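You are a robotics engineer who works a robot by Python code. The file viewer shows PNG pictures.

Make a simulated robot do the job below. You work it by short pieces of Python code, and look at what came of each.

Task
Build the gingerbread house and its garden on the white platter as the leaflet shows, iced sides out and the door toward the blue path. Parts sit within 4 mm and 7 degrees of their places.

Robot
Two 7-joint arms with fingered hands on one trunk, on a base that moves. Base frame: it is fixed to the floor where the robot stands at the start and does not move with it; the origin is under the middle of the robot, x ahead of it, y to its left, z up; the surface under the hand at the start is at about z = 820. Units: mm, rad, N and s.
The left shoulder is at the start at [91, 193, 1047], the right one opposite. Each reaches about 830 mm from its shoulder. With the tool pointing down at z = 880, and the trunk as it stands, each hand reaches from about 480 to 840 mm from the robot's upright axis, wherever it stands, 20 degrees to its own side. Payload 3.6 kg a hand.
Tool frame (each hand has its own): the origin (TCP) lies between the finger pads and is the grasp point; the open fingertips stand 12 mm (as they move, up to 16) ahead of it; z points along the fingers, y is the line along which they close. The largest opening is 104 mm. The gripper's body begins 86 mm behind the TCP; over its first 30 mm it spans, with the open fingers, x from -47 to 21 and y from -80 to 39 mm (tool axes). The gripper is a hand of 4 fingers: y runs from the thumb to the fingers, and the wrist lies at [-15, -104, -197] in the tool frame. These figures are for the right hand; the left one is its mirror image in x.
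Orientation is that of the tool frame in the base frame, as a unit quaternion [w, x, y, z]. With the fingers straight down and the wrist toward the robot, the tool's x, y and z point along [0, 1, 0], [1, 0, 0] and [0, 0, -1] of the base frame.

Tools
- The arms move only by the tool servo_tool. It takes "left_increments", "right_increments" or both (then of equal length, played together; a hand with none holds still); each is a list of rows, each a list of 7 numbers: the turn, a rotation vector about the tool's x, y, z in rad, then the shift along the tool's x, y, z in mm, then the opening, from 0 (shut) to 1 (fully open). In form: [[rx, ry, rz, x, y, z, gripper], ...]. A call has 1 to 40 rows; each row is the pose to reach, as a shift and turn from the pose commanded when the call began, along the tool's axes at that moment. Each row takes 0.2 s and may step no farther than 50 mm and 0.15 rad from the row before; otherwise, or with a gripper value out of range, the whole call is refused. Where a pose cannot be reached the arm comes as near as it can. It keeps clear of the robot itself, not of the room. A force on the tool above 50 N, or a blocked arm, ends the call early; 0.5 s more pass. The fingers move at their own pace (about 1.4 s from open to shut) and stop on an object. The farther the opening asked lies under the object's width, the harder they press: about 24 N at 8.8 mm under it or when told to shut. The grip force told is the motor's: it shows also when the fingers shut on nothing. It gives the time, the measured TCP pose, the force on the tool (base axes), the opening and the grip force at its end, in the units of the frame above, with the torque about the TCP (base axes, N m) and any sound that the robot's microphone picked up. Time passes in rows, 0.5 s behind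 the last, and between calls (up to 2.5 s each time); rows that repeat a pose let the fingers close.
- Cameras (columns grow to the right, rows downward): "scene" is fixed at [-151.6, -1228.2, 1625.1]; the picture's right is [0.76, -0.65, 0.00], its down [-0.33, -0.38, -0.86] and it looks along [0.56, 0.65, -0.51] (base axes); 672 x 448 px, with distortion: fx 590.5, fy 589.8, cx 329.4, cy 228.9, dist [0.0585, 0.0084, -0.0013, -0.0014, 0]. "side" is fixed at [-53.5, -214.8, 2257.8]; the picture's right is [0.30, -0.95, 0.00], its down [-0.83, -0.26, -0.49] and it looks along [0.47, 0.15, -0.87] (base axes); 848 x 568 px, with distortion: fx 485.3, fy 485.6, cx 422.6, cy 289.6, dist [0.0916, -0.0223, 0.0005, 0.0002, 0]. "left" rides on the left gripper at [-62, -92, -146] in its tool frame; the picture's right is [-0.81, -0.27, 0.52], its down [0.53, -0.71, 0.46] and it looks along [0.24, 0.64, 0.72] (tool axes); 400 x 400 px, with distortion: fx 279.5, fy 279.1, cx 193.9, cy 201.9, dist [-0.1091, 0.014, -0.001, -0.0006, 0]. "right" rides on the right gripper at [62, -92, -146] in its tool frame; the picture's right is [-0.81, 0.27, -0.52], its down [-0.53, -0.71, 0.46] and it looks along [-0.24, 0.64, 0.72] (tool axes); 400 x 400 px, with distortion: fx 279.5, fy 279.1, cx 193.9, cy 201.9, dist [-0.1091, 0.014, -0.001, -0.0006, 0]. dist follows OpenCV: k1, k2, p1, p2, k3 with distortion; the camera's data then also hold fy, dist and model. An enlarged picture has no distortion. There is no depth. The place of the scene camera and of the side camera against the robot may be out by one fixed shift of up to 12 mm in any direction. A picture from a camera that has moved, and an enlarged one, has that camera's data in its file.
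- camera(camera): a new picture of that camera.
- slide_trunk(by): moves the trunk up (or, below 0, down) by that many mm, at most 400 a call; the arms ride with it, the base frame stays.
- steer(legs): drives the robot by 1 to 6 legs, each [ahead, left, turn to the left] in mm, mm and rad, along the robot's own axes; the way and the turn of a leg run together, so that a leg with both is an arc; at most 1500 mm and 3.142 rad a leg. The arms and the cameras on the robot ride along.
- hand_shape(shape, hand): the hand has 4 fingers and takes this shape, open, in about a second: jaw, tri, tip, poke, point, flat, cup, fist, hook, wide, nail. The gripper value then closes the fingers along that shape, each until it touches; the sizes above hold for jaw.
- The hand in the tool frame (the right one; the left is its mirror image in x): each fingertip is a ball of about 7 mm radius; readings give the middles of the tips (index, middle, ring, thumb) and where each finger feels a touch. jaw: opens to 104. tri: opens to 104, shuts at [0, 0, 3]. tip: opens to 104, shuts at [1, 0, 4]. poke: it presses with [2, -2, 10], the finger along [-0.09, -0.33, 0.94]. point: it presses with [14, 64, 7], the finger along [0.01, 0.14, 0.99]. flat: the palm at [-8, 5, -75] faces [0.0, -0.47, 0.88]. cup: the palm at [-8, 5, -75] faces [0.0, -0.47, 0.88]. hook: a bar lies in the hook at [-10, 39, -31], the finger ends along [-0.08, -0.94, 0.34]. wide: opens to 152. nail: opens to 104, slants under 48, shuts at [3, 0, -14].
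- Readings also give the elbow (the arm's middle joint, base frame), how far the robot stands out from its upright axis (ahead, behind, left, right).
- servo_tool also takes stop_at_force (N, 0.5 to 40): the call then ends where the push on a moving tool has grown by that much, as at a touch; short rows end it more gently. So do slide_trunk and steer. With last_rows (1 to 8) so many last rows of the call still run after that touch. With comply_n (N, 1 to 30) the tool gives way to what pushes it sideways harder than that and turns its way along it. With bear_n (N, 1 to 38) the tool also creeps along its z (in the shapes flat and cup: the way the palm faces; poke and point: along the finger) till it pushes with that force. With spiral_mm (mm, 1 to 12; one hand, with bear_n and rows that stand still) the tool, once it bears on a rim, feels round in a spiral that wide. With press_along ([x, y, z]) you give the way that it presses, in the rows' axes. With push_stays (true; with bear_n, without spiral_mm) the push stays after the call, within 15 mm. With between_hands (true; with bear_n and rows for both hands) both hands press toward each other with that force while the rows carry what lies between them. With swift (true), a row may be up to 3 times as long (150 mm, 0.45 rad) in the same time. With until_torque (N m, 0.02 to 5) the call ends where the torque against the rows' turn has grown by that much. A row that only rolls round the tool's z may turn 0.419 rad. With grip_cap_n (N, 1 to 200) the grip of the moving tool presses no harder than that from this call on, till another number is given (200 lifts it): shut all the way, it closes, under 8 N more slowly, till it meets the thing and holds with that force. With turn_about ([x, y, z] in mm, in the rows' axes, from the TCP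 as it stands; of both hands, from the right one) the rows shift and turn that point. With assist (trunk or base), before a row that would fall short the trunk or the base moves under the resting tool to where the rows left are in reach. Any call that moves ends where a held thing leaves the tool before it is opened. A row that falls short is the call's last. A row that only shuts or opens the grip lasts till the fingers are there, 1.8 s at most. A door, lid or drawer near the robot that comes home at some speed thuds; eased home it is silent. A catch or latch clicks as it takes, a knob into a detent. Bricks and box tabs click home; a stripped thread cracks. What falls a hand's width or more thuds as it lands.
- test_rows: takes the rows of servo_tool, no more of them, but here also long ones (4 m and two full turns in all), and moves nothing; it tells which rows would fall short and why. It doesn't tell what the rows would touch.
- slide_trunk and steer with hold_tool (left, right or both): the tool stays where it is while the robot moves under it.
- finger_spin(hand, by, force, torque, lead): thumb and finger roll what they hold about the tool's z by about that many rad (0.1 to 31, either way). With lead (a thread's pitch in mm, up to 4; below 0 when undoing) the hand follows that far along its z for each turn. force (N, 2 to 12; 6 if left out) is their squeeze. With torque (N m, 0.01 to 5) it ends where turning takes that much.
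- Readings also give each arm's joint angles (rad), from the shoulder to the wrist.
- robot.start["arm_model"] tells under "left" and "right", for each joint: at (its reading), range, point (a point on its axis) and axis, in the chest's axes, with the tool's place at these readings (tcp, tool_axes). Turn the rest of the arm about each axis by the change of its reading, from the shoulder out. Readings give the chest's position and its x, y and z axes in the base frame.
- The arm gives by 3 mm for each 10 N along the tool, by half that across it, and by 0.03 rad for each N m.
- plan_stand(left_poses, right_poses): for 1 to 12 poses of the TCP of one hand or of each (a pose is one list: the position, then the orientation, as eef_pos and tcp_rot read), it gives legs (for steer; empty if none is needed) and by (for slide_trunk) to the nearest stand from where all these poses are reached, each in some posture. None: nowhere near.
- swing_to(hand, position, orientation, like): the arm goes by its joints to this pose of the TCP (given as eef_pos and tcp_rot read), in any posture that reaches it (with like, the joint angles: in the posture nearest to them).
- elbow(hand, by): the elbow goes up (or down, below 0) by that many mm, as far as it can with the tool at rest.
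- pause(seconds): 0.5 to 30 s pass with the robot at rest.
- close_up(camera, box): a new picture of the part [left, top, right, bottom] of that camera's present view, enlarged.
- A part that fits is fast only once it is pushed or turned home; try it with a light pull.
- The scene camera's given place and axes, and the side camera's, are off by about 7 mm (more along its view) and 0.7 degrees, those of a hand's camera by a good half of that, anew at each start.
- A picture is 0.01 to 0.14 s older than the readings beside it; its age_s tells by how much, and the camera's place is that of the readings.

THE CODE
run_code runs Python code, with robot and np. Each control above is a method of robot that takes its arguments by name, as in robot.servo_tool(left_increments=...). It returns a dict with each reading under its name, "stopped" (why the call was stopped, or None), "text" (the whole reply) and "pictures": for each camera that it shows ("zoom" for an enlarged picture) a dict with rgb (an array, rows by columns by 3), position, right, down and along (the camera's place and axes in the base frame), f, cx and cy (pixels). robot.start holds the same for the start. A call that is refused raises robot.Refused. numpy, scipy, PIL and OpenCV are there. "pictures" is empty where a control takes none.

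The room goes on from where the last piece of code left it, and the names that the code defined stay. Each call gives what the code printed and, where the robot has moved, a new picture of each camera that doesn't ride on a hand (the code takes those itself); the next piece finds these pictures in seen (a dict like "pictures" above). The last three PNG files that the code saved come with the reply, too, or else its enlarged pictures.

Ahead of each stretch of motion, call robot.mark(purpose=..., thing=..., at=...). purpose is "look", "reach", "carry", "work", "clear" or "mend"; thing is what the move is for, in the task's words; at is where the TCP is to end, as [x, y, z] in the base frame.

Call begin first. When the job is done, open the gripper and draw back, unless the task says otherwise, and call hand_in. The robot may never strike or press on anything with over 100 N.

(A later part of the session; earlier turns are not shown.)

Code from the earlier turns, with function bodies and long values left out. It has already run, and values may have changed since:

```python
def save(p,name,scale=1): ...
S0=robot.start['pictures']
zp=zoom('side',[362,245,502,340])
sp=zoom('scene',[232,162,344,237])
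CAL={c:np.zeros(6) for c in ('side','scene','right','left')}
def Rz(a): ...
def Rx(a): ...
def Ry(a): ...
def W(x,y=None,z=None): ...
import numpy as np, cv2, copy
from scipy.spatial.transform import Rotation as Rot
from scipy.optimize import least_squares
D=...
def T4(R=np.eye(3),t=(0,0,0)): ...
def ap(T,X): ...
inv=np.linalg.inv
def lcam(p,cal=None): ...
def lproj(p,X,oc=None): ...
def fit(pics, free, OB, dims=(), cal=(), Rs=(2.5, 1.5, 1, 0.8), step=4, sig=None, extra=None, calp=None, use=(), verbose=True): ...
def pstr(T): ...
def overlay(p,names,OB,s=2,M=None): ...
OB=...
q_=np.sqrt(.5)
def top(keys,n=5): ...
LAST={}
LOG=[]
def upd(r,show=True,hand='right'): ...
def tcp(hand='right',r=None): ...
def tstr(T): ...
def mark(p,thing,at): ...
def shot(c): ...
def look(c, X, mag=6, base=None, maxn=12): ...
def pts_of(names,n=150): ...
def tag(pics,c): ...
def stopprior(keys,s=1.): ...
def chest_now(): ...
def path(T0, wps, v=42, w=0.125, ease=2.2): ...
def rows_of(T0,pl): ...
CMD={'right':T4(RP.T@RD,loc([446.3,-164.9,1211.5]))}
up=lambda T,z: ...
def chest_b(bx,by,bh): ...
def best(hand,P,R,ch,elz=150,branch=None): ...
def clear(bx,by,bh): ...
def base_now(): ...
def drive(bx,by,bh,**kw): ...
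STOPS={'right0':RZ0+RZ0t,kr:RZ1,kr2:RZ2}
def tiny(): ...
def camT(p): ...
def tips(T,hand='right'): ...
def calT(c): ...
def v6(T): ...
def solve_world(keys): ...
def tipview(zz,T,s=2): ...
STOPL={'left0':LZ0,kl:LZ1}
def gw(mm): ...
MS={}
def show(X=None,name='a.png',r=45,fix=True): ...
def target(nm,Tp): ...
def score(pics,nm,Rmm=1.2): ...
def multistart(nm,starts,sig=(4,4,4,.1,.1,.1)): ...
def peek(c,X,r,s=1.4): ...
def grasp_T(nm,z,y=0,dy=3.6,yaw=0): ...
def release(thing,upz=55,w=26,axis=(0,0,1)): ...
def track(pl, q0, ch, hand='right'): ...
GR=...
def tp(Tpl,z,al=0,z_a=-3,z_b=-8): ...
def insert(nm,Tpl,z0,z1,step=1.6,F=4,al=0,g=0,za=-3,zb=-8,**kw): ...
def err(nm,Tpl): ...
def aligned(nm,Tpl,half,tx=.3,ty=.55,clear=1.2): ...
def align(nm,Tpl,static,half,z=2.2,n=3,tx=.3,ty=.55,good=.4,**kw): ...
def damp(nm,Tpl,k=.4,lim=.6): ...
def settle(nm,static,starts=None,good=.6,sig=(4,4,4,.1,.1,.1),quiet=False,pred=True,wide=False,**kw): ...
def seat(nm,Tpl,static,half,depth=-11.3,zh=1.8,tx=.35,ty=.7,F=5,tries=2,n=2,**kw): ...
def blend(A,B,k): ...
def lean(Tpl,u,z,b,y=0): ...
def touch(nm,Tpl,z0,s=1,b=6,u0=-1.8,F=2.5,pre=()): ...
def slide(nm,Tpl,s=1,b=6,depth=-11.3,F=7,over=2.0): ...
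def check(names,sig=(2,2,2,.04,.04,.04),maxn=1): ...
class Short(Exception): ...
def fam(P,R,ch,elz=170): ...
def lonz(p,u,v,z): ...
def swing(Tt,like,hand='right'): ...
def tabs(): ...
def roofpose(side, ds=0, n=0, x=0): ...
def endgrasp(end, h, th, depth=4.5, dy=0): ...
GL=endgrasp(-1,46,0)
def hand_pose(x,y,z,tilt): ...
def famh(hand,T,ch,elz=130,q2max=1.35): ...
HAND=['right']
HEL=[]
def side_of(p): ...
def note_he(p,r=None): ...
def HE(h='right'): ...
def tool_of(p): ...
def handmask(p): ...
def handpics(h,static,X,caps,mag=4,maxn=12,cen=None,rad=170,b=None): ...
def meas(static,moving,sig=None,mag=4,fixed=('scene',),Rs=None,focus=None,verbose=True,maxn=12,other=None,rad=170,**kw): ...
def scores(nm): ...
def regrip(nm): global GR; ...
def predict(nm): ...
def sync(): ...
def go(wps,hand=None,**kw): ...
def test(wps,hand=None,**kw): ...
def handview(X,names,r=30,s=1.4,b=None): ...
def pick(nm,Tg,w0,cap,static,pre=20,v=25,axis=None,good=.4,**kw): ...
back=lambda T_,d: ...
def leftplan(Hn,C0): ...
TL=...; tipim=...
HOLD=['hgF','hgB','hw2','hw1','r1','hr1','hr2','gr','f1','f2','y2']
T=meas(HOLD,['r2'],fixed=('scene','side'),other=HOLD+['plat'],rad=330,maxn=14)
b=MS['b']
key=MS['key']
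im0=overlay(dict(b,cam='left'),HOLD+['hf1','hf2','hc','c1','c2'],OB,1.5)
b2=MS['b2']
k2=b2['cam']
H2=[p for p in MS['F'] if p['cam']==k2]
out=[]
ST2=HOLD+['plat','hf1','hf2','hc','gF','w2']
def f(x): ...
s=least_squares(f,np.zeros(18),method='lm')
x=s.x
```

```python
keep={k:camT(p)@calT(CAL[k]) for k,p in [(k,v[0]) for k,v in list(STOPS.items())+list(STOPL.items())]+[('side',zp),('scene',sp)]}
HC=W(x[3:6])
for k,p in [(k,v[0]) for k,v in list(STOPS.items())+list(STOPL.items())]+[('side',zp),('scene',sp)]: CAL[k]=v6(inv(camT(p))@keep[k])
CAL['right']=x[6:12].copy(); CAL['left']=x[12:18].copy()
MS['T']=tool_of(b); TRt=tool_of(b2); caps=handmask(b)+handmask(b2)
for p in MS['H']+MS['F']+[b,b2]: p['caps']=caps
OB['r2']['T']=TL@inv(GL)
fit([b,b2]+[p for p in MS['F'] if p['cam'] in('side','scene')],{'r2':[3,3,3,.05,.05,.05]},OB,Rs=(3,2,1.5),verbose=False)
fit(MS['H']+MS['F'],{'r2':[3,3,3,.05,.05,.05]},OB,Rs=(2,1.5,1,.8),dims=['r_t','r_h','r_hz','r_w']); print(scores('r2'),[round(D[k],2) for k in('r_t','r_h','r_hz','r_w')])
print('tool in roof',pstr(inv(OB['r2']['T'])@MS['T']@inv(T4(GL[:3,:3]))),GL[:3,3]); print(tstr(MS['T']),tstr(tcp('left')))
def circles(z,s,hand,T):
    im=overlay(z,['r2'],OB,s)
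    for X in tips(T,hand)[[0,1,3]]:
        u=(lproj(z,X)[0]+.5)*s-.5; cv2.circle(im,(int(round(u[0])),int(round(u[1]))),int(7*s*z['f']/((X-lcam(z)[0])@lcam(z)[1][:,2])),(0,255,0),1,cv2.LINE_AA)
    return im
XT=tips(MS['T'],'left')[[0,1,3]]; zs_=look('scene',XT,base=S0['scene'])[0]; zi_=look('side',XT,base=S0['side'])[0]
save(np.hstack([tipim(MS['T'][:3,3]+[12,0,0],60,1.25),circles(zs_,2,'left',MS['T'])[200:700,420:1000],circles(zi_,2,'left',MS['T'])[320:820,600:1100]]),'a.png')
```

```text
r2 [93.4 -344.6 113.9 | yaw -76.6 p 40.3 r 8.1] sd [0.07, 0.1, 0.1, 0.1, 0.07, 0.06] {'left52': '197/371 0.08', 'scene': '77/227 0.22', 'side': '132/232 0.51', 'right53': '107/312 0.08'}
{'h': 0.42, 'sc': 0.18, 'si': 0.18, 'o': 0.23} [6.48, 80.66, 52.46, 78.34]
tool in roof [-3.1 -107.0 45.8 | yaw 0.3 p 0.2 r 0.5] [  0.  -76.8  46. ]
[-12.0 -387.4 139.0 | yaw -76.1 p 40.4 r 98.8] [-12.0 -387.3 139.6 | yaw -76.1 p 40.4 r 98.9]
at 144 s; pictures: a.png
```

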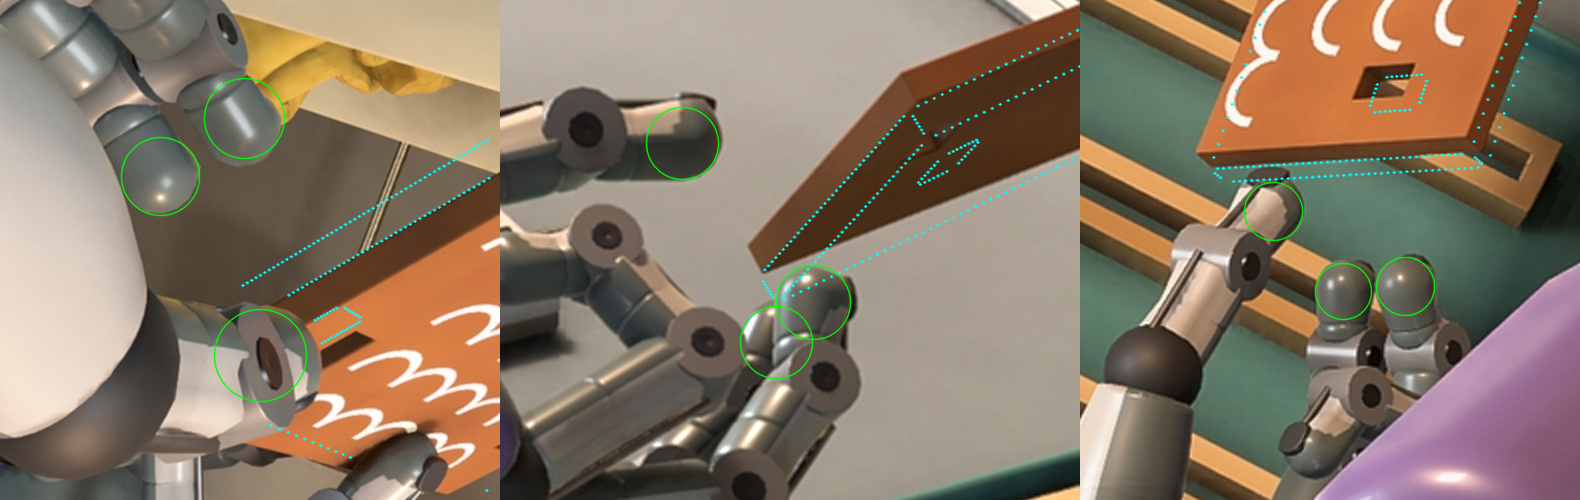

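```python
D.update(r_t=6.95,r_h=83.5,r_hz=52.0,r_w=77.8); P0=TL@inv(GL); out=[]
FX=[p for p in MS['F'] if p['cam'] in('side','scene')]
for dx,yw in((-7,0),(-3.5,-3),(0,-5),(-3.5,3),(-5,-1.5)):
    OB['r2']['T']=P0@T4(Rz(np.radians(yw)),[dx,0,0])
    fit([b,b2]+FX,{'r2':[3,3,3,.05,.05,.05]},OB,Rs=(3,2),verbose=False); fit(MS['H']+MS['F'],{'r2':[3,3,3,.05,.05,.05]},OB,Rs=(2,1.2),verbose=False,step=6)
    s=scores('r2'); out.append((sum(s.values()),OB['r2']['T'])); print(s,pstr(inv(P0)@OB['r2']['T']))
OB['r2']['T']=max(out,key=lambda a:a[0])[1]
fit(MS['H']+MS['F'],{'r2':[3,3,3,.05,.05,.05]},OB,Rs=(1.2,.8),dims=['r_t','r_h','r_hz','r_w','r_b']); print(scores('r2'),[round(D[k],2) for k in('r_t','r_h','r_hz','r_w','r_b')])
print('tool in roof',pstr(inv(OB['r2']['T'])@MS['T']@inv(T4(GL[:3,:3]))),GL[:3,3]); print([l['right_fingertips'][:2] for l in LOG[-3:]]); tiny()
```

```text
{'h': 0.5, 'sc': 0.14, 'si': 0.19, 'o': 0.09} [-6.6 -1.1 -1.4 | yaw 0.7 p 0.7 r -1.8]
{'h': 0.83, 'sc': 0.43, 'si': 0.79, 'o': 0.81} [0.1 -0.5 0.3 | yaw -3.9 p 0.1 r -0.6]
{'h': 0.82, 'sc': 0.44, 'si': 0.79, 'o': 0.81} [0.1 -0.5 0.3 | yaw -3.9 p 0.1 r -0.6]
{'h': 0.31, 'sc': 0.15, 'si': 0.13, 'o': 0.06} [-3.5 -1.4 -1.0 | yaw 3.4 p 0.6 r -1.5]
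{'h': 0.82, 'sc': 0.43, 'si': 0.8, 'o': 0.81} [0.1 -0.5 0.3 | yaw -3.9 p 0.1 r -0.6]
r2 [93.1 -343.8 114.9 | yaw -81.5 p 40.7 r 5.0] sd [0.04, 0.71, 0.81, 0.04, 0.04, 0.03] {'left52': '373/373 0.07', 'scene': '211/245 0.12', 'side': '244/244 0.09', 'right53': '334/338 0.03'}
{'h': 0.91, 'sc': 0.59, 'si': 0.86, 'o': 0.94} [6.59, 83.68, 51.88, 77.87, -0.05]
tool in roof [5.2 -106.8 45.7 | yaw 4.1 p 0.2 r 0.4] [  0.  -76.8  46. ]
[[[8.1, 2.8, 3.4], [-10.0, 7.5, 5.1]], [[8.1, 2.8, 3.4], [-10.0, 7.5, 5.1]], [[8.0, 4.1, 3.8], [-10.0, 7.5, 5.1]]]
at 144 s; pictures: n.png
```

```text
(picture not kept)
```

```python
D['r_t']=6.8; D['r_b']=0; GL=endgrasp(-1,46,0,depth=5.0,dy=1)
def both(nm,static,other,**kw):
    T=meas(static,[nm],fixed=('scene','side'),other=other,rad=330,maxn=12,verbose=False); P0=OB[nm]['T'].copy(); out=[]
    FX=[p for p in MS['F'] if p['cam'] in('side','scene')]; c=T4(np.eye(3),[0,6,65])
    for yw in(0,-3,3):
        OB[nm]['T']=P0@c@T4(Rz(np.radians(yw)))@inv(c)
        fit([MS['b'],MS['b2']]+FX,{nm:[3,3,3,.05,.05,.05]},OB,Rs=(3,2),verbose=False); fit(MS['H']+MS['F'],{nm:[3,3,3,.05,.05,.05]},OB,Rs=(2,1.2,.8),verbose=False,step=6)
        s=scores(nm); out.append((sum(s.values()),OB[nm]['T'],s))
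        if s['h']>.75 and s.get('o',1)>.75: break
    _,OB[nm]['T'],s=max(out,key=lambda a:a[0]); print(nm,pstr(OB[nm]['T']),s,'moved',pstr(inv(P0)@OB[nm]['T']))
    print('  tips in roof',ap(inv(OB[nm]['T']),tips(T,HAND[0])[[0,1,3]]).round(1).tolist()); return T
CMD['left']=MS['T']; TL=OB['r2']['T']@GL
go([(back(TL,14),gw(24)),(TL,gw(22))],v=10)
T=both('r2',HOLD,ST2); print(LAST['right_fingertips'][:2]); tiny()
```

```text
t=145.6  [17.8 -381.6 144.8 | yaw -81.3 p 40.4 r 95.2] F [-0.  -0.7  0.8] M [0.02, 0.04, -0.01] w 21.6 gf 0.1
r2 [92.8 -343.6 115.2 | yaw -83.1 p 41.0 r 3.8] {'h': 0.89, 'sc': 0.4, 'si': 0.75, 'o': 0.9} moved [-0.4 -0.3 0.1 | yaw -1.2 p 0.2 r -0.2]
  tips in roof [[20.7, -71.3, 36.8], [20.2, -71.6, 55.2], [-17.0, -73.9, 45.9]]
[[7.6, 3.9, 5.9], [-10.0, 7.5, 5.1]]
at 146 s; pictures: scene, side, n.png
```

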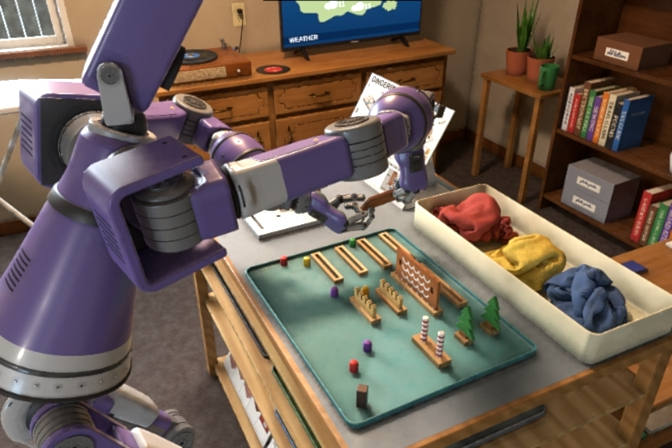

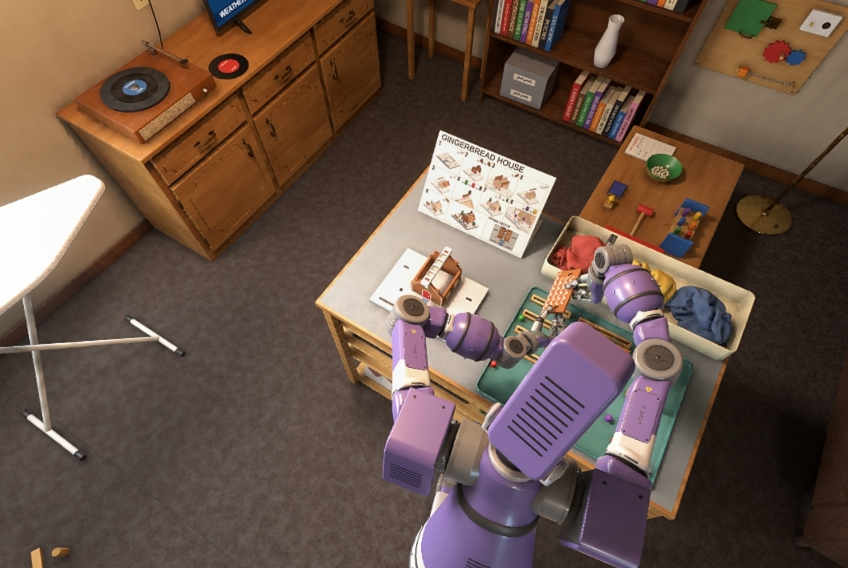

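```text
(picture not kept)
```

```python
go([(T,0)],grip_cap_n=21); print(LAST['left_fingertips'],LAST.get('left_touch'),LAST['right_contact_force'],LAST['right_fingertips'][:2])
T=both('r2',HOLD,ST2); print('touch in roof',[ap(inv(OB['r2']['T'])@T,t).round(1).tolist() for t in LAST['left_touch'] if t]); tiny()
```

```text
t=147.2  [18.1 -381.3 144.8 | yaw -81.5 p 40.4 r 95.1] F [ 0.6 -0.1  1. ] M [-0.0, -0.03, -0.04] w 0.8 gf 21.2
[[-9.1, 5.8, 4.0], [7.7, 7.7, 3.8], [25.7, -7.2, -61.6], [-0.9, -8.7, 3.1]] [[-8.7, 1.3, 4.9], [6.8, 2.7, 4.3], None, [-1.4, -4.9, 1.9]] [0.2, 1.0, -1.2] [[7.6, 3.9, 5.9], [-10.0, 7.5, 5.1]]
r2 [93.1 -342.6 115.7 | yaw -82.3 p 42.2 r 4.8] {'h': 0.9, 'sc': 0.41, 'si': 0.76, 'o': 0.85} moved [-1.1 0.4 -0.3 | yaw 0.5 p 1.2 r 0.6]
  tips in roof [[7.4, -71.5, 37.4], [8.9, -71.6, 54.3], [-7.3, -72.6, 45.2]]
touch in roof [[2.9, -70.7, 37.7], [3.9, -71.1, 53.3], [-3.4, -73.7, 44.9]]
at 147 s; pictures: scene, side, n.png
```

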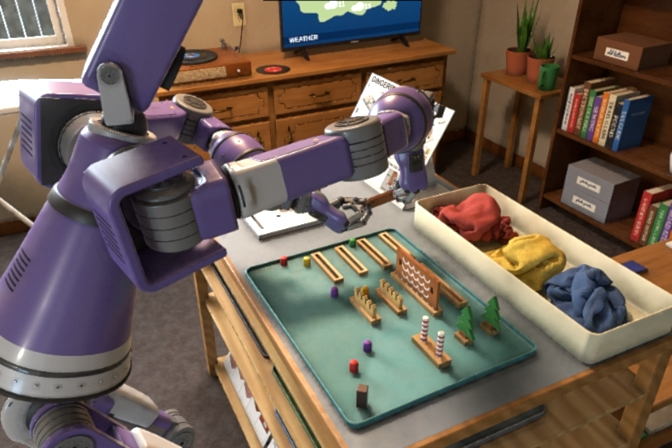

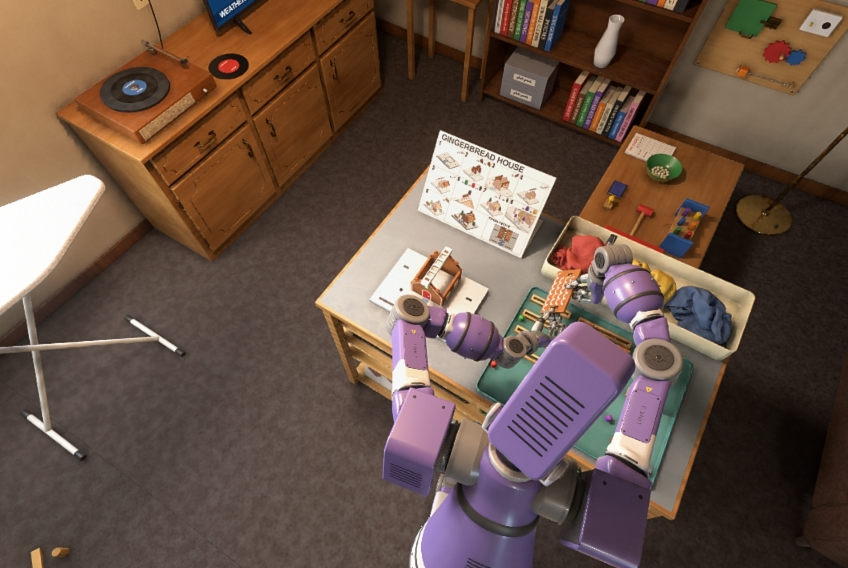

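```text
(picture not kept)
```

```python
TRt=tool_of(MS['b2']); CMD['right']=TRt; mark('clear','left roof panel',back(TRt,45)[:3,3])
r=go([(TRt,gw(22))],'right'); print(r.get('right_touch'),LAST['left_fingertips'],LAST.get('left_touch'),LAST['left_contact_force'],LAST['left_ft_torque'])
T=both('r2',HOLD,ST2); print('touch in roof',[ap(inv(OB['r2']['T'])@T,t).round(1).tolist() for t in LAST['left_touch'] if t]); print('right tips',ap(inv(OB['r2']['T']),tips(TRt,'right')[[0,1,3]]).round(1).tolist()); tiny()
```

```text
t=149.1  [102.6 -392.2 168.3 | yaw -91.1 p 41.6 r -1.3] F [-0.7 -0.6  1.7] M [-0.02, -0.03, 0.01] w 21.5 gf 0.1
None [[-8.8, 7.1, 4.3], [13.6, 4.7, 2.2], [24.9, -4.8, -65.8], [-0.8, -10.2, 2.6]] [[-9.3, 3.5, 3.5], [14.0, 1.2, 3.0], None, [0.2, -4.3, 3.3]] [0.7, -0.6, -0.4] [0.0, 0.07, 0.02]
r2 [91.2 -342.5 113.1 | yaw -82.3 p 40.1 r 2.7] {'h': 0.88, 'sc': 0.39, 'si': 0.75, 'o': 0.89} moved [1.5 -2.0 -2.0 | yaw 0.2 p -2.0 r -2.2]
  tips in roof [[8.3, -70.9, 36.6], [6.1, -73.7, 58.9], [-8.9, -73.1, 44.6]]
touch in roof [[4.7, -71.7, 36.1], [2.6, -73.0, 59.4], [-3.0, -72.3, 45.6]]
right tips [[22.8, 12.8, 70.4], [20.1, -3.8, 70.4], [-14.2, 8.7, 72.4]]
at 149 s; pictures: scene, side, n.png
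```

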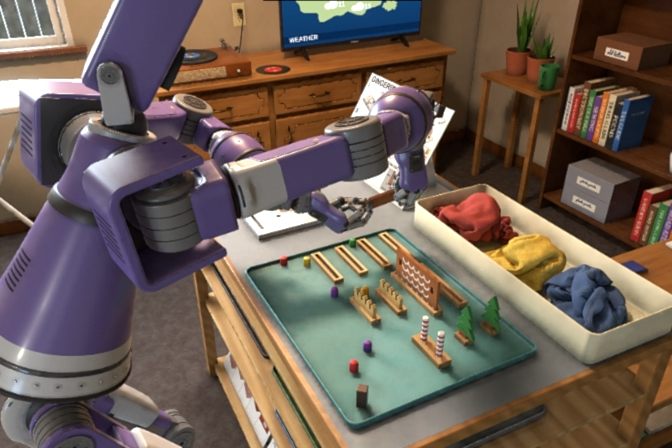

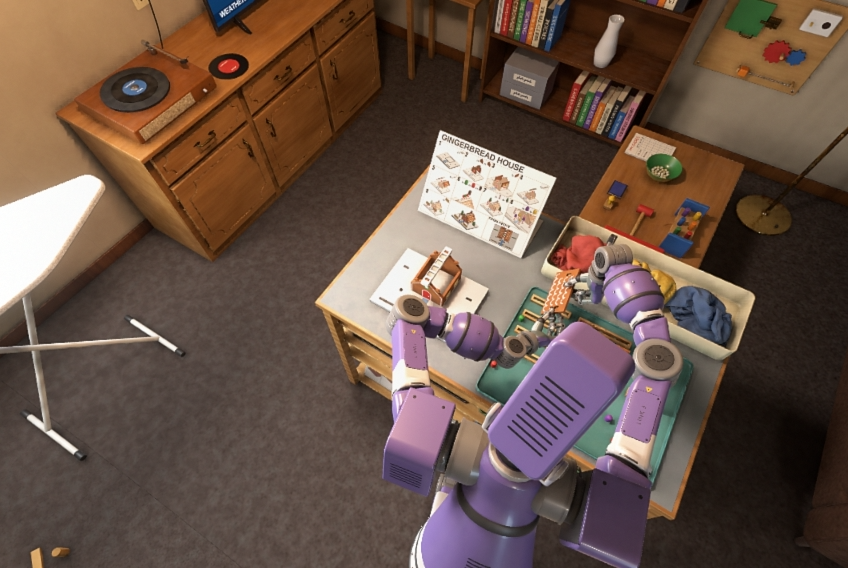

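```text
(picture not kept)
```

```python
def go2(wl,wr,v=35,**kw):
    pl=path(CMD['left'],wl,v); pr=path(CMD['right'],wr,v); n=max(len(pl),len(pr)); pl+=[pl[-1]]*(n-len(pl)); pr+=[pr[-1]]*(n-len(pr))
    r=robot.servo_tool(left_increments=rows_of(CMD['left'],pl),right_increments=rows_of(CMD['right'],pr),**kw); upd(r,True,'left'); CMD['left']=pl[-1][0]; CMD['right']=pr[-1][0]
    if r['stopped'] or 'short by' in r['text']: raise Short(r['text'][-900:])
    return r
def drive(bx,by,bh,**kw):
    b=base_now(); th=bh-b[2]; d=Rz(-b[2]-th/2)@[bx-b[0],by-b[1],0]/np.sinc(th/2/np.pi)
    r=upd(robot.steer(legs=[[float(d[0]),float(d[1]),float(th)]],**kw),hand=HAND[0]); print('base',base_now().round(3).tolist())
    if r['stopped']: raise Short(r['stopped'])
    for h in CMD: CMD[h]=tool_of(shot(h))
    return r
regrip('r2')
go([(back(TRt,40),gw(26)),(T4(TRt[:3,:3],[85,-475,265]),gw(26))],'right',v=35)
mark('carry','left roof panel',target('r2',roofpose(1))[:3,3])
go([(target('r2',T4(roofpose(1)[:3,:3],[80,-330,158])),0)],v=18,w=.05); print(LAST['left_fingertips'])
drive(-610,-90,.19); print(LAST['left_fingertips'],LAST['left_joint angles']); predict('r2'); print(pstr(OB['r2']['T']))
wps=[(target('r2',T4(roofpose(1)[:3,:3],[6,85,148])),0),(target('r2',roofpose(1,n=52,ds=-6)),0),(target('r2',roofpose(1,n=24)),0)]
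print(test(wps+[(target('r2',roofpose(1)),0)])); o=track(path(CMD['left'],wps),LAST['left_joint angles'],chest_now(),'left'); print(o[-1]); tiny()
```

```text
t=150.6  [85.4 -474.9 265.2 | yaw -91.1 p 41.6 r -1.3] F [-0.4 -0.3  0.1] M [-0.02, -0.04, 0.0] w 24.8 gf 0.0
t=151.7  [4.2 -364.6 188.8 | yaw -89.7 p 45.3 r 92.4] F [-0.8  0.3 -0.8] M [0.02, 0.05, 0.01] w 2.0 gf 21.2
[[-8.7, 6.8, 3.7], [12.3, 5.8, 3.7], [24.9, -4.8, -65.8], [-0.2, -8.7, 3.0]]
t=155.8  [-56.4 12.6 188.8 | yaw -89.8 p 45.3 r 92.7] F [-0.4 -0.5 -1.1] M [0.03, 0.01, 0.05] w 0.4 gf 21.1
base [-607.685, -72.805, 0.181]
[[-8.3, 4.9, 2.8], [5.1, 7.8, 3.9], [24.9, -4.8, -65.8], [-0.2, -8.7, 3.0]] [1.974, 0.644, -1.93, 2.093, 0.077, -0.745, -0.679]
[18.5 43.2 157.5 | yaw -90.9 p 45.0 r 0.0]
every row is in reach
(array([ 1.6,  0.8, -1.9,  2. , -0.3, -0.6, -0.7]), np.float64(0.5091343648597344), array([-398.8,  360. ,  283.3]))
at 156 s; pictures: scene, side, n.png
```

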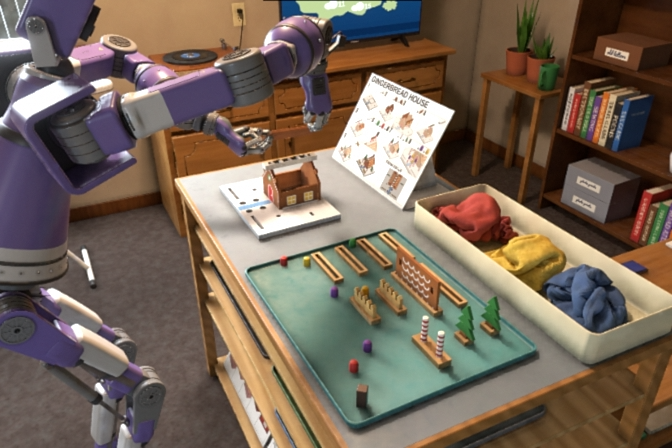

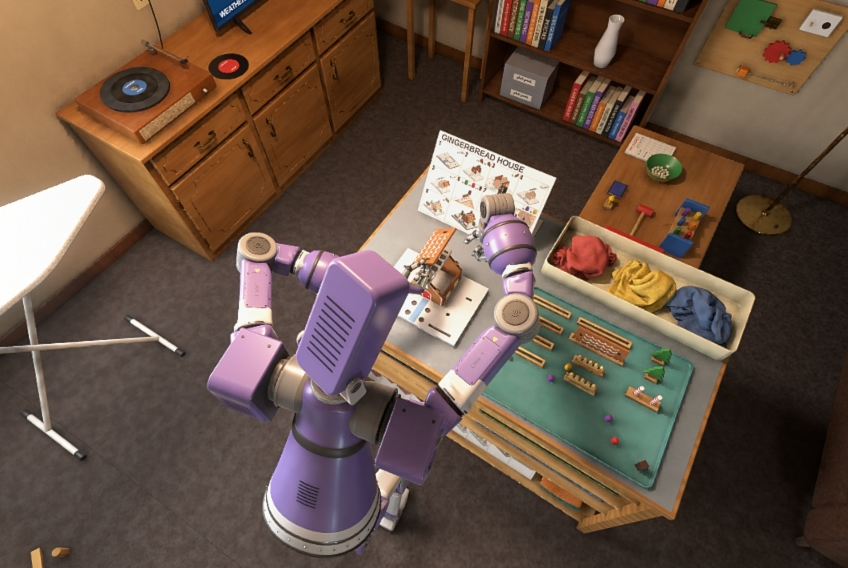

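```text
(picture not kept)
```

```python
HOUSE=['plat','gF','gB','w1','w2','rd']
def fyaw(h=None):
    t=np.array(LAST[(h or HAND[0])+'_fingertips']); return np.degrees(np.arctan2(t[1,1]-t[0,1],abs(t[1,0]-t[0,0])))
def held(nm,static,other=None,yaws=(0,),pits=(0,),good=.72,rad=250,sig=(3,3,3,.06,.06,.06),**kw):
    predict(nm); T=meas(static,[nm],fixed=('scene','side'),other=other,rad=rad,verbose=False,**kw); P0=T@GR; out=[]
    FX=[p for p in MS['F'] if p['cam'] in('side','scene')]; B=[MS['b']]+([MS['b2']] if other else [])
    for yw in yaws:
      for pt in pits:
        OB[nm]['T']=T@T4(Rz(np.radians(yw))@Rx(np.radians(pt)))@GR
        fit(B+FX,{nm:list(sig)},OB,Rs=(4,3,2),verbose=False); fit(MS['H']+MS['F'],{nm:list(sig)},OB,Rs=(2,1.2,.8),verbose=False,step=7)
        s=scores(nm); out.append((sum(s.values()),OB[nm]['T'],s))
        if s['h']>good and max(v for k,v in s.items() if k!='h')>good: break
      else: continue
      break
    _,OB[nm]['T'],s=max(out,key=lambda a:a[0]); d=inv(T)@OB[nm]['T']@inv(GR)
    print(nm,pstr(OB[nm]['T']),s,'tries',len(out),'slip(tool)',pstr(d),'fy %.0f'%fyaw()); regrip(nm); return T
T=held('r2',HOUSE,other=HOUSE+['hgF','hgB','hw1','hw2'],yaws=(12,8,16,4,0,-8,-14),pits=(0,-3,3))
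print('tips in roof',ap(inv(OB['r2']['T']),tips(T,'left')[[0,1,3]]).round(1).tolist(),[ap(inv(OB['r2']['T'])@T,t).round(1).tolist() for t in LAST['left_touch'] if t])
save(np.hstack([overlay(MS['b'],MS['names'],OB,1.4),overlay(MS['b2'],MS['names'],OB,1.4)]),'a.png')
```

```text
r2 [14.2 56.4 158.2 | yaw -92.3 p 54.9 r -7.0] {'h': 0.78, 'sc': 0.31, 'si': 0.71, 'o': 0.88} tries 1 slip(tool) [-0.6 -0.5 -0.4 | yaw 10.2 p -5.7 r -1.3] fy 12
tips in roof [[7.8, -71.3, 39.1], [8.4, -72.0, 52.9], [-6.9, -72.3, 44.8]] [[3.4, -70.6, 38.0], [4.5, -72.1, 53.1], [-2.9, -72.6, 45.7]]
at 156 s; pictures: a.png
```

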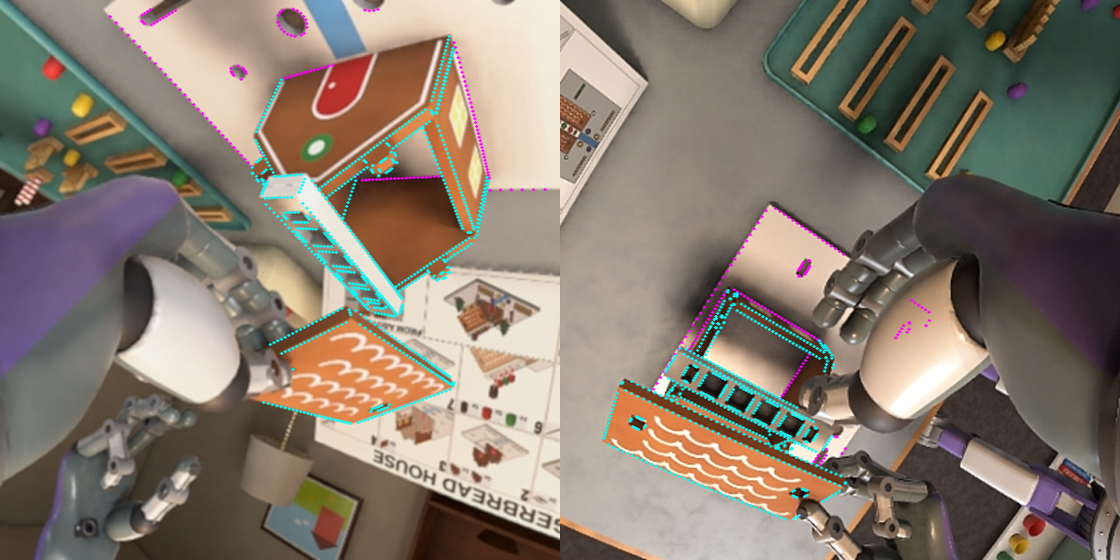

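```python
wps=[(target('r2',T4(roofpose(1)[:3,:3],[4,92,138])),0),(target('r2',roofpose(1,n=48,ds=-4,x=-1)),0),(target('r2',roofpose(1,n=23,x=-1)),0)]
t=test(wps); print(t)
go(wps,v=16,w=.05); print(LAST['left_fingertips'],LAST['left_joint angles'])
OTH=HOUSE+['hgF','hgB','hw1','hw2']
def rooferr(nm,side):
    e=inv(roofpose(side))@OB[nm]['T']; hs=[ap(e,[3.5,s*D['r_hy'],D['r_hz']])-[3.5,s*D['r_hy'],D['r_hz']] for s in(-side,side)]
    y,p,r=Rot.from_matrix(e[:3,:3]).as_euler('ZYX',degrees=True)
    print('  holes (n, x, up-slope): front',np.round(hs[0]*[-1,side,1],1).tolist(),'back',np.round(hs[1]*[-1,side,1],1).tolist(),'ypr %.1f %.1f %.1f'%(y,p,r)); return hs
T=held('r2',HOUSE,other=OTH,yaws=(0,-5,5,-10),pits=(0,3,-3)); rooferr('r2',1)
fit(MS['H']+MS['F'],{'gF':[1,1,.3,.003,.01,.01],'gB':[1,1,.3,.003,.01,.01]},OB,Rs=(1.2,.7))
def stabs(side):
    c=np.array([0,side*(D['g_hf']+q_*(D['g_ts']+D['g_sh'])),D['g_ht']+q_*(D['g_sh']-D['g_ts'])])
    return ap(OB['gF']['T'],c),ap(OB['gB']['T'],c*[1,-1,1]),c-[0,0,11.3]
print(stabs(1)); tiny()
```

```text
every row is in reach
t=158.2  [-77.8 56.4 94.8 | yaw -89.0 p 35.2 r 98.2] F [ 0.3  0.7 -0.6] M [0.0, 0.04, -0.01] w 0.7 gf 21.3
[[-9.6, 7.0, 4.0], [6.0, 6.2, 3.0], [24.9, -4.8, -65.8], [-2.1, -8.6, 3.2]] [1.396, 0.824, -1.637, 1.941, -0.611, -0.428, -0.422]
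r2 [-0.4 80.8 56.9 | yaw -91.4 p 33.0 r 1.5] {'h': 0.6, 'sc': 0.53, 'si': 0.64, 'o': 0.74} tries 12 slip(tool) [-0.7 -0.1 0.1 | yaw -12.2 p 2.1 r -0.2] fy -3
  holes (n, x, up-slope): front [25.3, -2.5, 2.0] back [24.0, -2.6, 7.2] ypr -1.2 -12.0 2.5
gF [-60.9 0.3 -11.4 | yaw 0.3 p 0.2 r -0.1] sd [0.05, 0.06, 0.07, 0.07, 0.1, 0.05] {'left62': '734/752 0.12', 'scene': '126/164 0.19', 'side': '153/156 0.21', 'right63': '286/313 0.23'}
gB [60.4 0.1 -11.2 | yaw 180.0 p 0.0 r 0.2] sd [0.07, 0.05, 0.12, 0.07, 0.09, 0.07] {'left62': '106/106 0.08', 'scene': '153/158 0.14', 'side': '140/152 0.25', 'right63': '513/532 0.23'}
(array([-60.7,  44.1,  85.8]), array([60.4, 44.1, 85.9]), array([ 0. , 43.6, 86. ]))
at 158 s; pictures: scene, side, n.png
```

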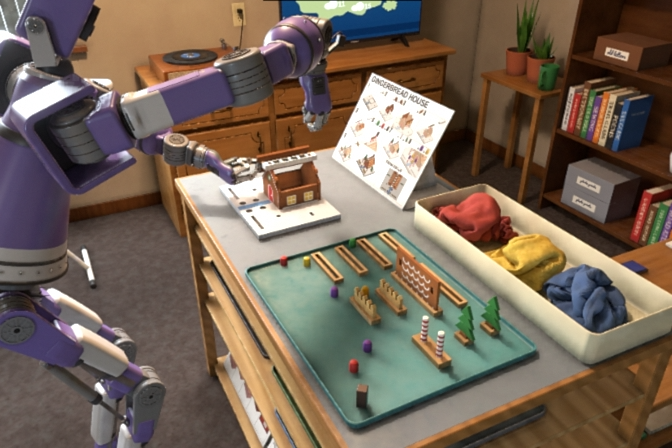

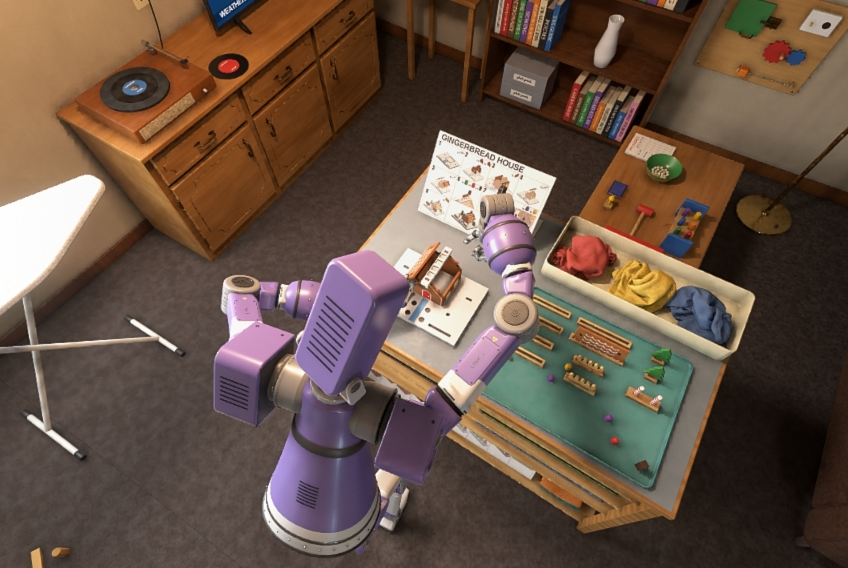

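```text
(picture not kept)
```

```python
def rp2(side,n,x=0,ds=0,pit=0,far=0):
    c=T4(np.eye(3),[3.5,0,D['r_hz']]); return roofpose(side,n=n,x=x,ds=ds)@c@T4(Ry(np.radians(pit))@Rz(np.radians(far)))@inv(c)
go([(target('r2',rp2(1,16,x=-.8,pit=-4)),0)],v=6,w=.04); print(LAST['left_fingertips'])
T=held('r2',HOUSE,other=OTH,yaws=(0,5,-5,10),pits=(0,3),good=.6); hs=rooferr('r2',1)
print('tips',tips(T,'left')[[0,1,3]].round(1).tolist()); tiny()
```

```text
t=159.5  [-74.3 51.1 85.2 | yaw -87.6 p 43.3 r 97.1] F [ 0.1  0.2 -0.6] M [0.01, 0.02, 0.0] w 0.4 gf 20.7
[[-9.6, 7.0, 4.0], [6.0, 6.2, 3.0], [24.9, -4.8, -65.8], [-2.1, -8.6, 3.2]]
r2 [0.1 83.9 50.4 | yaw -90.7 p 41.7 r -0.3] {'h': 0.81, 'sc': 0.37, 'si': 0.45, 'o': 0.54} tries 8 slip(tool) [-0.1 -0.1 -0.6 | yaw 0.9 p -0.0 r -0.5] fy -3
  holes (n, x, up-slope): front [15.0, -0.1, -1.9] back [13.9, -0.1, -1.4] ypr -0.5 -3.3 0.2
tips [[-69.8, 53.3, 73.1], [-72.4, 43.3, 84.8], [-71.9, 59.6, 89.1]]
at 160 s; pictures: scene, side, n.png
```

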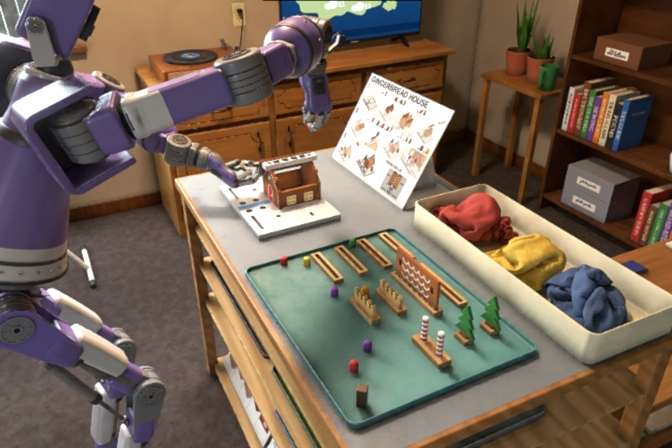

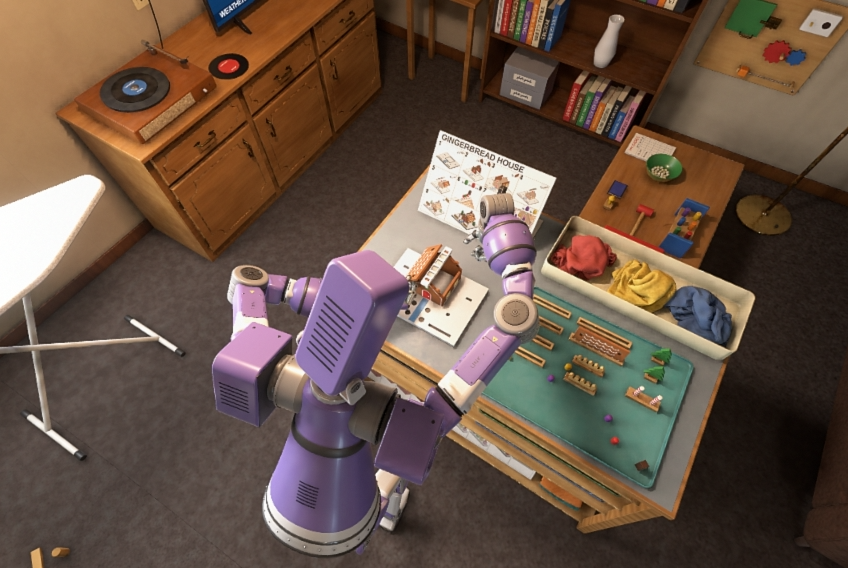

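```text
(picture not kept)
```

```python
def roofpush(nm,side,n0,x,pit,far,F=5,ds=0,n1=-2):
    pl=[(target(nm,rp2(side,n,x=x,ds=ds,pit=pit*min(1,max(n,0)/12),far=far*min(1,max(n,0)/8))),0) for n in np.arange(n0,n1,-1.2)]
    r=go(None,pl=pl,stop_at_force=F); sync(); print(LAST[HAND[0]+'_fingertips'])
roofpush('r2',1,14.3,-.5,-3,-1,ds=.5)
T=held('r2',['plat','w1','w2'],other=['plat','w1','w2','hgF','hgB','hw1','hw2'],yaws=(0,5,-5),pits=(0,3,-3),good=.6); hs=rooferr('r2',1)
MS['names']+=['gF','gB','rd']; save(np.hstack([handview(ap(OB['r2']['T'],[0,-20,45]),MS['names'],75),handview(ap(OB['r2']['T'],[0,0,50]),MS['names'],60,b=MS['b2'])]),'a.png')
```

```text
t=162.5 STOP:stopped in row 12  force [-74.8 45.2 81.5 | yaw -87.3 p 45.7 r 97.1] F [-1.1  2.7 -1.1] M [-0.01, 0.09, 0.02] w 0.7 gf 21.1
[[-7.8, 6.8, 4.1], [8.1, 5.6, 3.4], [24.9, -4.8, -65.8], [-1.5, -9.0, 2.8]]
r2 [-1.3 78.6 46.7 | yaw -88.4 p 42.0 r 0.3] {'h': 0.83, 'sc': 0.51, 'si': 0.42, 'o': 0.49} tries 9 slip(tool) [1.7 0.1 -0.3 | yaw -2.1 p -0.6 r 1.9] fy -4
  holes (n, x, up-slope): front [6.6, -0.6, 0.3] back [9.0, -0.6, -1.3] ypr 1.2 -3.0 -0.8
at 162 s; pictures: scene, side, a.png
```

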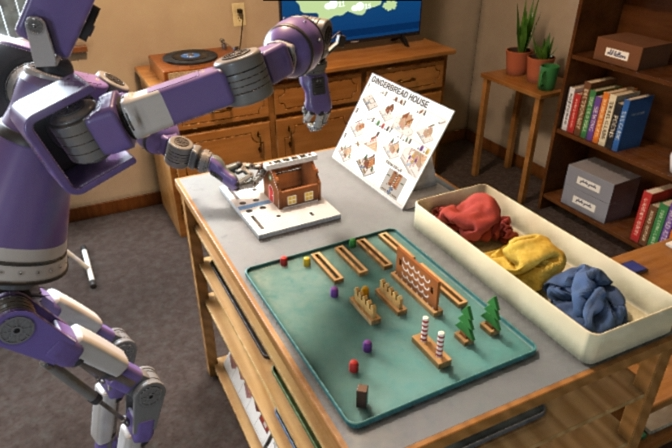

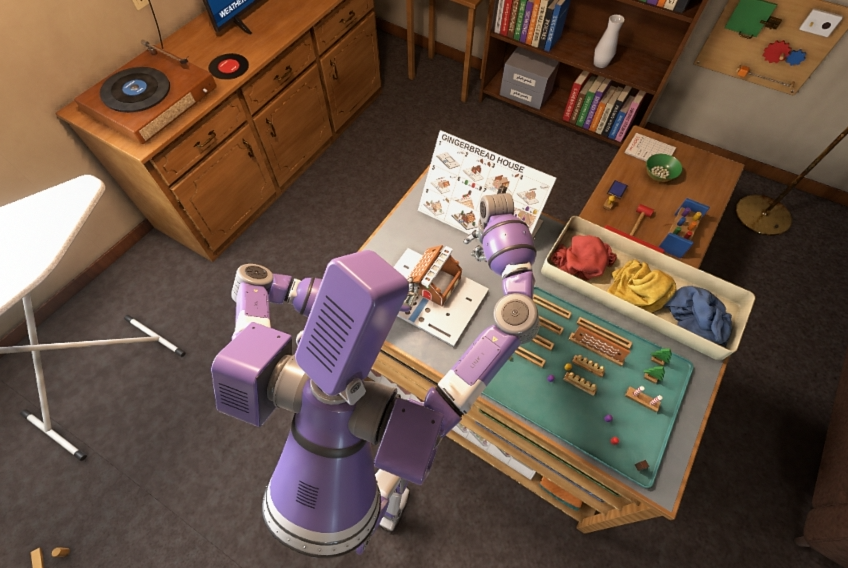

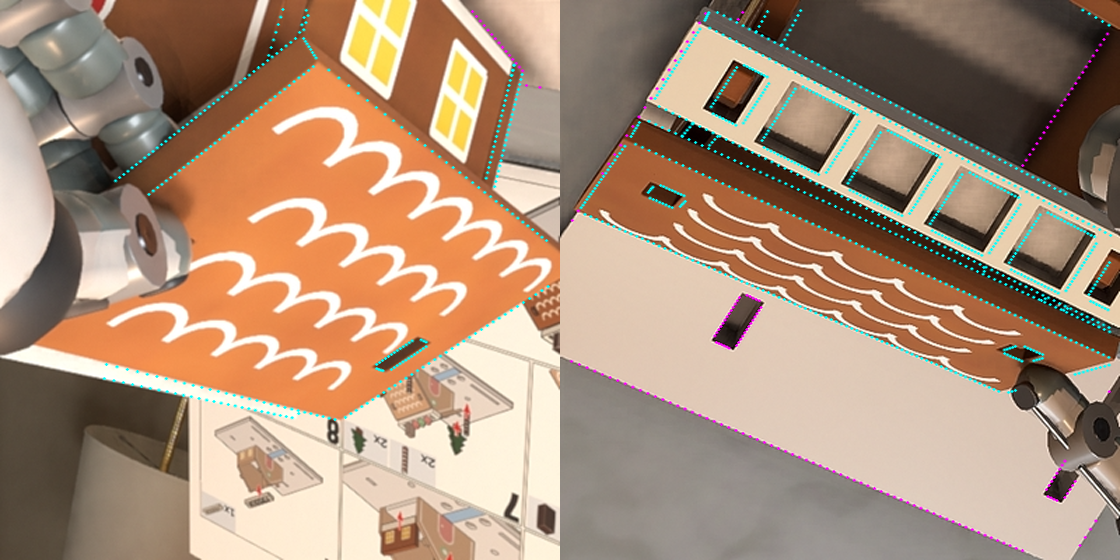

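```python
def rp3(side,n,far=0,fup=0,x=0,pit=0):
    c=T4(np.eye(3),[3.5,-side*D['r_hy'],D['r_hz']]); return roofpose(side,n=n,x=x)@c@T4(Ry(np.radians(pit))@Rz(-side*np.arctan2(far,120))@Rx(side*np.arctan2(fup,120)))@inv(c)
pl=[(target('r2',rp3(1,n,far,fup,x=-.8,pit=pt)),0) for n,far,fup,pt in[(6.6,-2,0,-3),(6.5,-1,1.2,-2.5),(6.2,1,1.8,-2),(5.6,3,1.8,-1.5),(4.8,4,1.2,-1),(3.8,4,.8,-.5),(2.8,3.5,.5,0),(1.8,3,.3,0),(.8,2.5,0,0),(-.2,2,0,0)]]
go(None,pl=pl,stop_at_force=6); sync(); print(LAST['left_fingertips'])
T=held('r2',['plat','w1','w2'],other=['plat','w1','w2','hgF','hgB','hw1','hw2'],yaws=(0,4,-4),pits=(0,3,-3),good=.55); hs=rooferr('r2',1)
fit(MS['H']+MS['F'],{'rd':[2,1,.5,.01,.01,.01]},OB,Rs=(2,1.2,.7)); tiny()
```

```text
t=165.0  [-75.3 41.0 76.8 | yaw -90.4 p 49.2 r 95.7] F [-1.5  3.8  2.4] M [-0.01, 0.1, 0.05] w 0.6 gf 20.5
[[-8.1, 5.5, 4.3], [8.1, 5.6, 3.4], [24.9, -4.8, -65.8], [-0.4, -10.4, 3.3]]
r2 [-0.0 75.8 45.1 | yaw -89.5 p 46.0 r -0.2] {'h': 0.85, 'sc': 0.69, 'si': 0.83, 'o': 0.81} tries 1 slip(tool) [0.3 0.5 1.5 | yaw 0.9 p -0.6 r 1.2] fy 0
  holes (n, x, up-slope): front [0.6, 0.5, 0.6] back [1.4, 0.5, -0.5] ypr 0.4 1.0 -0.5
rd [1.0 0.3 102.4 | yaw 90.6 p -0.1 r -0.1] sd [0.02, 0.03, 0.05, 0.15, 0.06, 0.03] {'left68': '56/56 0.10', 'scene': '435/435 0.22', 'side': '321/343 0.07', 'right69': '1621/1681 0.04'}
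at 165 s; pictures: scene, side, n.png
```

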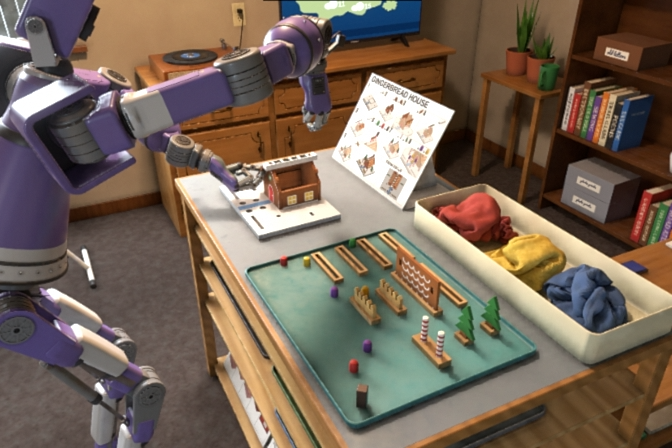

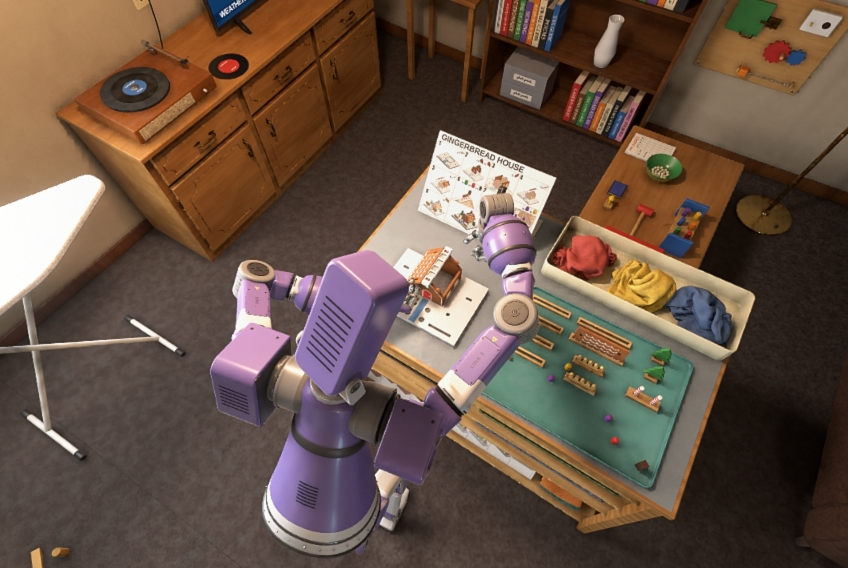

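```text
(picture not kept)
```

```python
T=MS['T']; mark('clear','left roof panel',T[:3,3]+[-45,0,20])
T1=T4(np.eye(3),[-1.5,1,1])@T
go(None,pl=[(T1,gw(20)),(T1,gw(20))][:1]); go(None,pl=[(T1,gw(22))],show=False) if LAST['left_gripper_width']<16 else None
print(LAST['left_gripper_width'],LAST.get('left_touch') if 'left_touch' in LOG[-1]['text'] else None)
GRr=endgrasp(1,62,6,depth=4.6,dy=1); TP=OB['r1']['T']@GRr; TQ=roofpose(-1,n=20)@GRr
b0=base_now(); B0=T4(Rz(b0[2]),[b0[0],b0[1],0])
Tret=T4(blend(T,TP,.35)[:3,:3],[-105,60,200]); wret=[(T4(np.eye(3),[-28,0,2])@T1,gw(24)),(T4(blend(T,TP,.1)[:3,:3],[-122,50,135]),gw(24)),(Tret,gw(24))]
print(test(wret)); o=track(path(CMD['left'],wret),LAST['left_joint angles'],chest_now(),'left'); qret=o[-1][0]; print(qret,min(a[1] for a in o))
for b in[(-548,-450,.2),(-530,-480,.2),(-560,-480,.1),(-560,-520,0),(-540,-420,.1)]:
    B=T4(Rz(b[2]),[b[0],b[1],0]); C0=B@inv(B0)@Tret
    w=[(T4(blend(C0,TP,.8)[:3,:3],TP[:3,3]+[-5,65,50]),0),(back(TP,32),0),(TP,0),(up(TP,40),0),(T4(blend(TP,TQ,.3)[:3,:3],[20,-340,140]),0),(T4(TQ[:3,:3],[-70,-130,135]),0),(TQ,0)]
    o=track(path(C0,w),qret,chest_b(*b),'left')
    print(b,'out' if any(a is None for a in o) else ('%.2f'%min(a[1] for a in o),'step %.2f'%max(np.abs(o[i+1][0]-o[i][0]).max() for i in range(len(o)-1)),'q6 %.2f'%min(abs(a[0][5]) for a in o),'q2 %.2f'%max(a[0][1] for a in o),[round(float(a[1]),1) for a in o[::3]],o[-1][0]))
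tiny()
```

```text
t=165.6  [-75.3 40.5 77.0 | yaw -90.5 p 49.1 r 95.6] F [-0.2  0.6  0.2] M [-0.02, -0.04, -0.01] w 3.4 gf 0.0
20.4 None
every row is in reach
[ 1.8  0.9 -2.   2.2 -0.7 -0.6 -1.2] 0.26983627150719736
(-548, -450, 0.2) ('0.25', 'step 0.35', 'q6 0.39', 'q2 1.18', [0.4, 0.6, 0.6, 0.5, 0.4, 0.6, 0.7, 0.6, 0.4, 0.2, 0.4], array([ 1.9,  1.2, -2.2,  2.1, -0.1, -1.1, -2.1]))
(-530, -480, 0.2) ('0.21', 'step 0.25', 'q6 0.48', 'q2 1.30', [0.4, 0.6, 0.6, 0.4, 0.4, 0.5, 0.7, 0.5, 0.3, 0.2, 0.4], array([ 1.9,  1.3, -2.2,  2.1, -0.2, -1. , -2.1]))
(-560, -480, 0.1) ('0.25', 'step 0.27', 'q6 0.44', 'q2 1.37', [0.4, 0.6, 0.6, 0.4, 0.4, 0.6, 0.7, 0.6, 0.3, 0.2, 0.4], array([ 1.8,  1.4, -2.1,  2.1, -0.1, -1. , -2.1]))
(-560, -520, 0) ('-0.38', 'step 0.93', 'q6 0.40', 'q2 1.64', [0.4, 0.5, 0.5, 0.5, 0.5, 0.7, 0.8, 0.5, 0.3, 0.2, -0.4], array([ 2.6,  1.6, -2.8,  2. , -0.2, -0.8, -2.2]))
(-540, -420, 0.1) ('0.14', 'step 0.32', 'q6 0.47', 'q2 1.30', [0.3, 0.6, 0.7, 0.5, 0.4, 0.6, 0.6, 0.5, 0.3, 0.2, 0.2], array([ 1.8,  1.3, -2.1,  2.2, -0.2, -1.2, -2.1]))
at 167 s; pictures: scene, side, n.png
```

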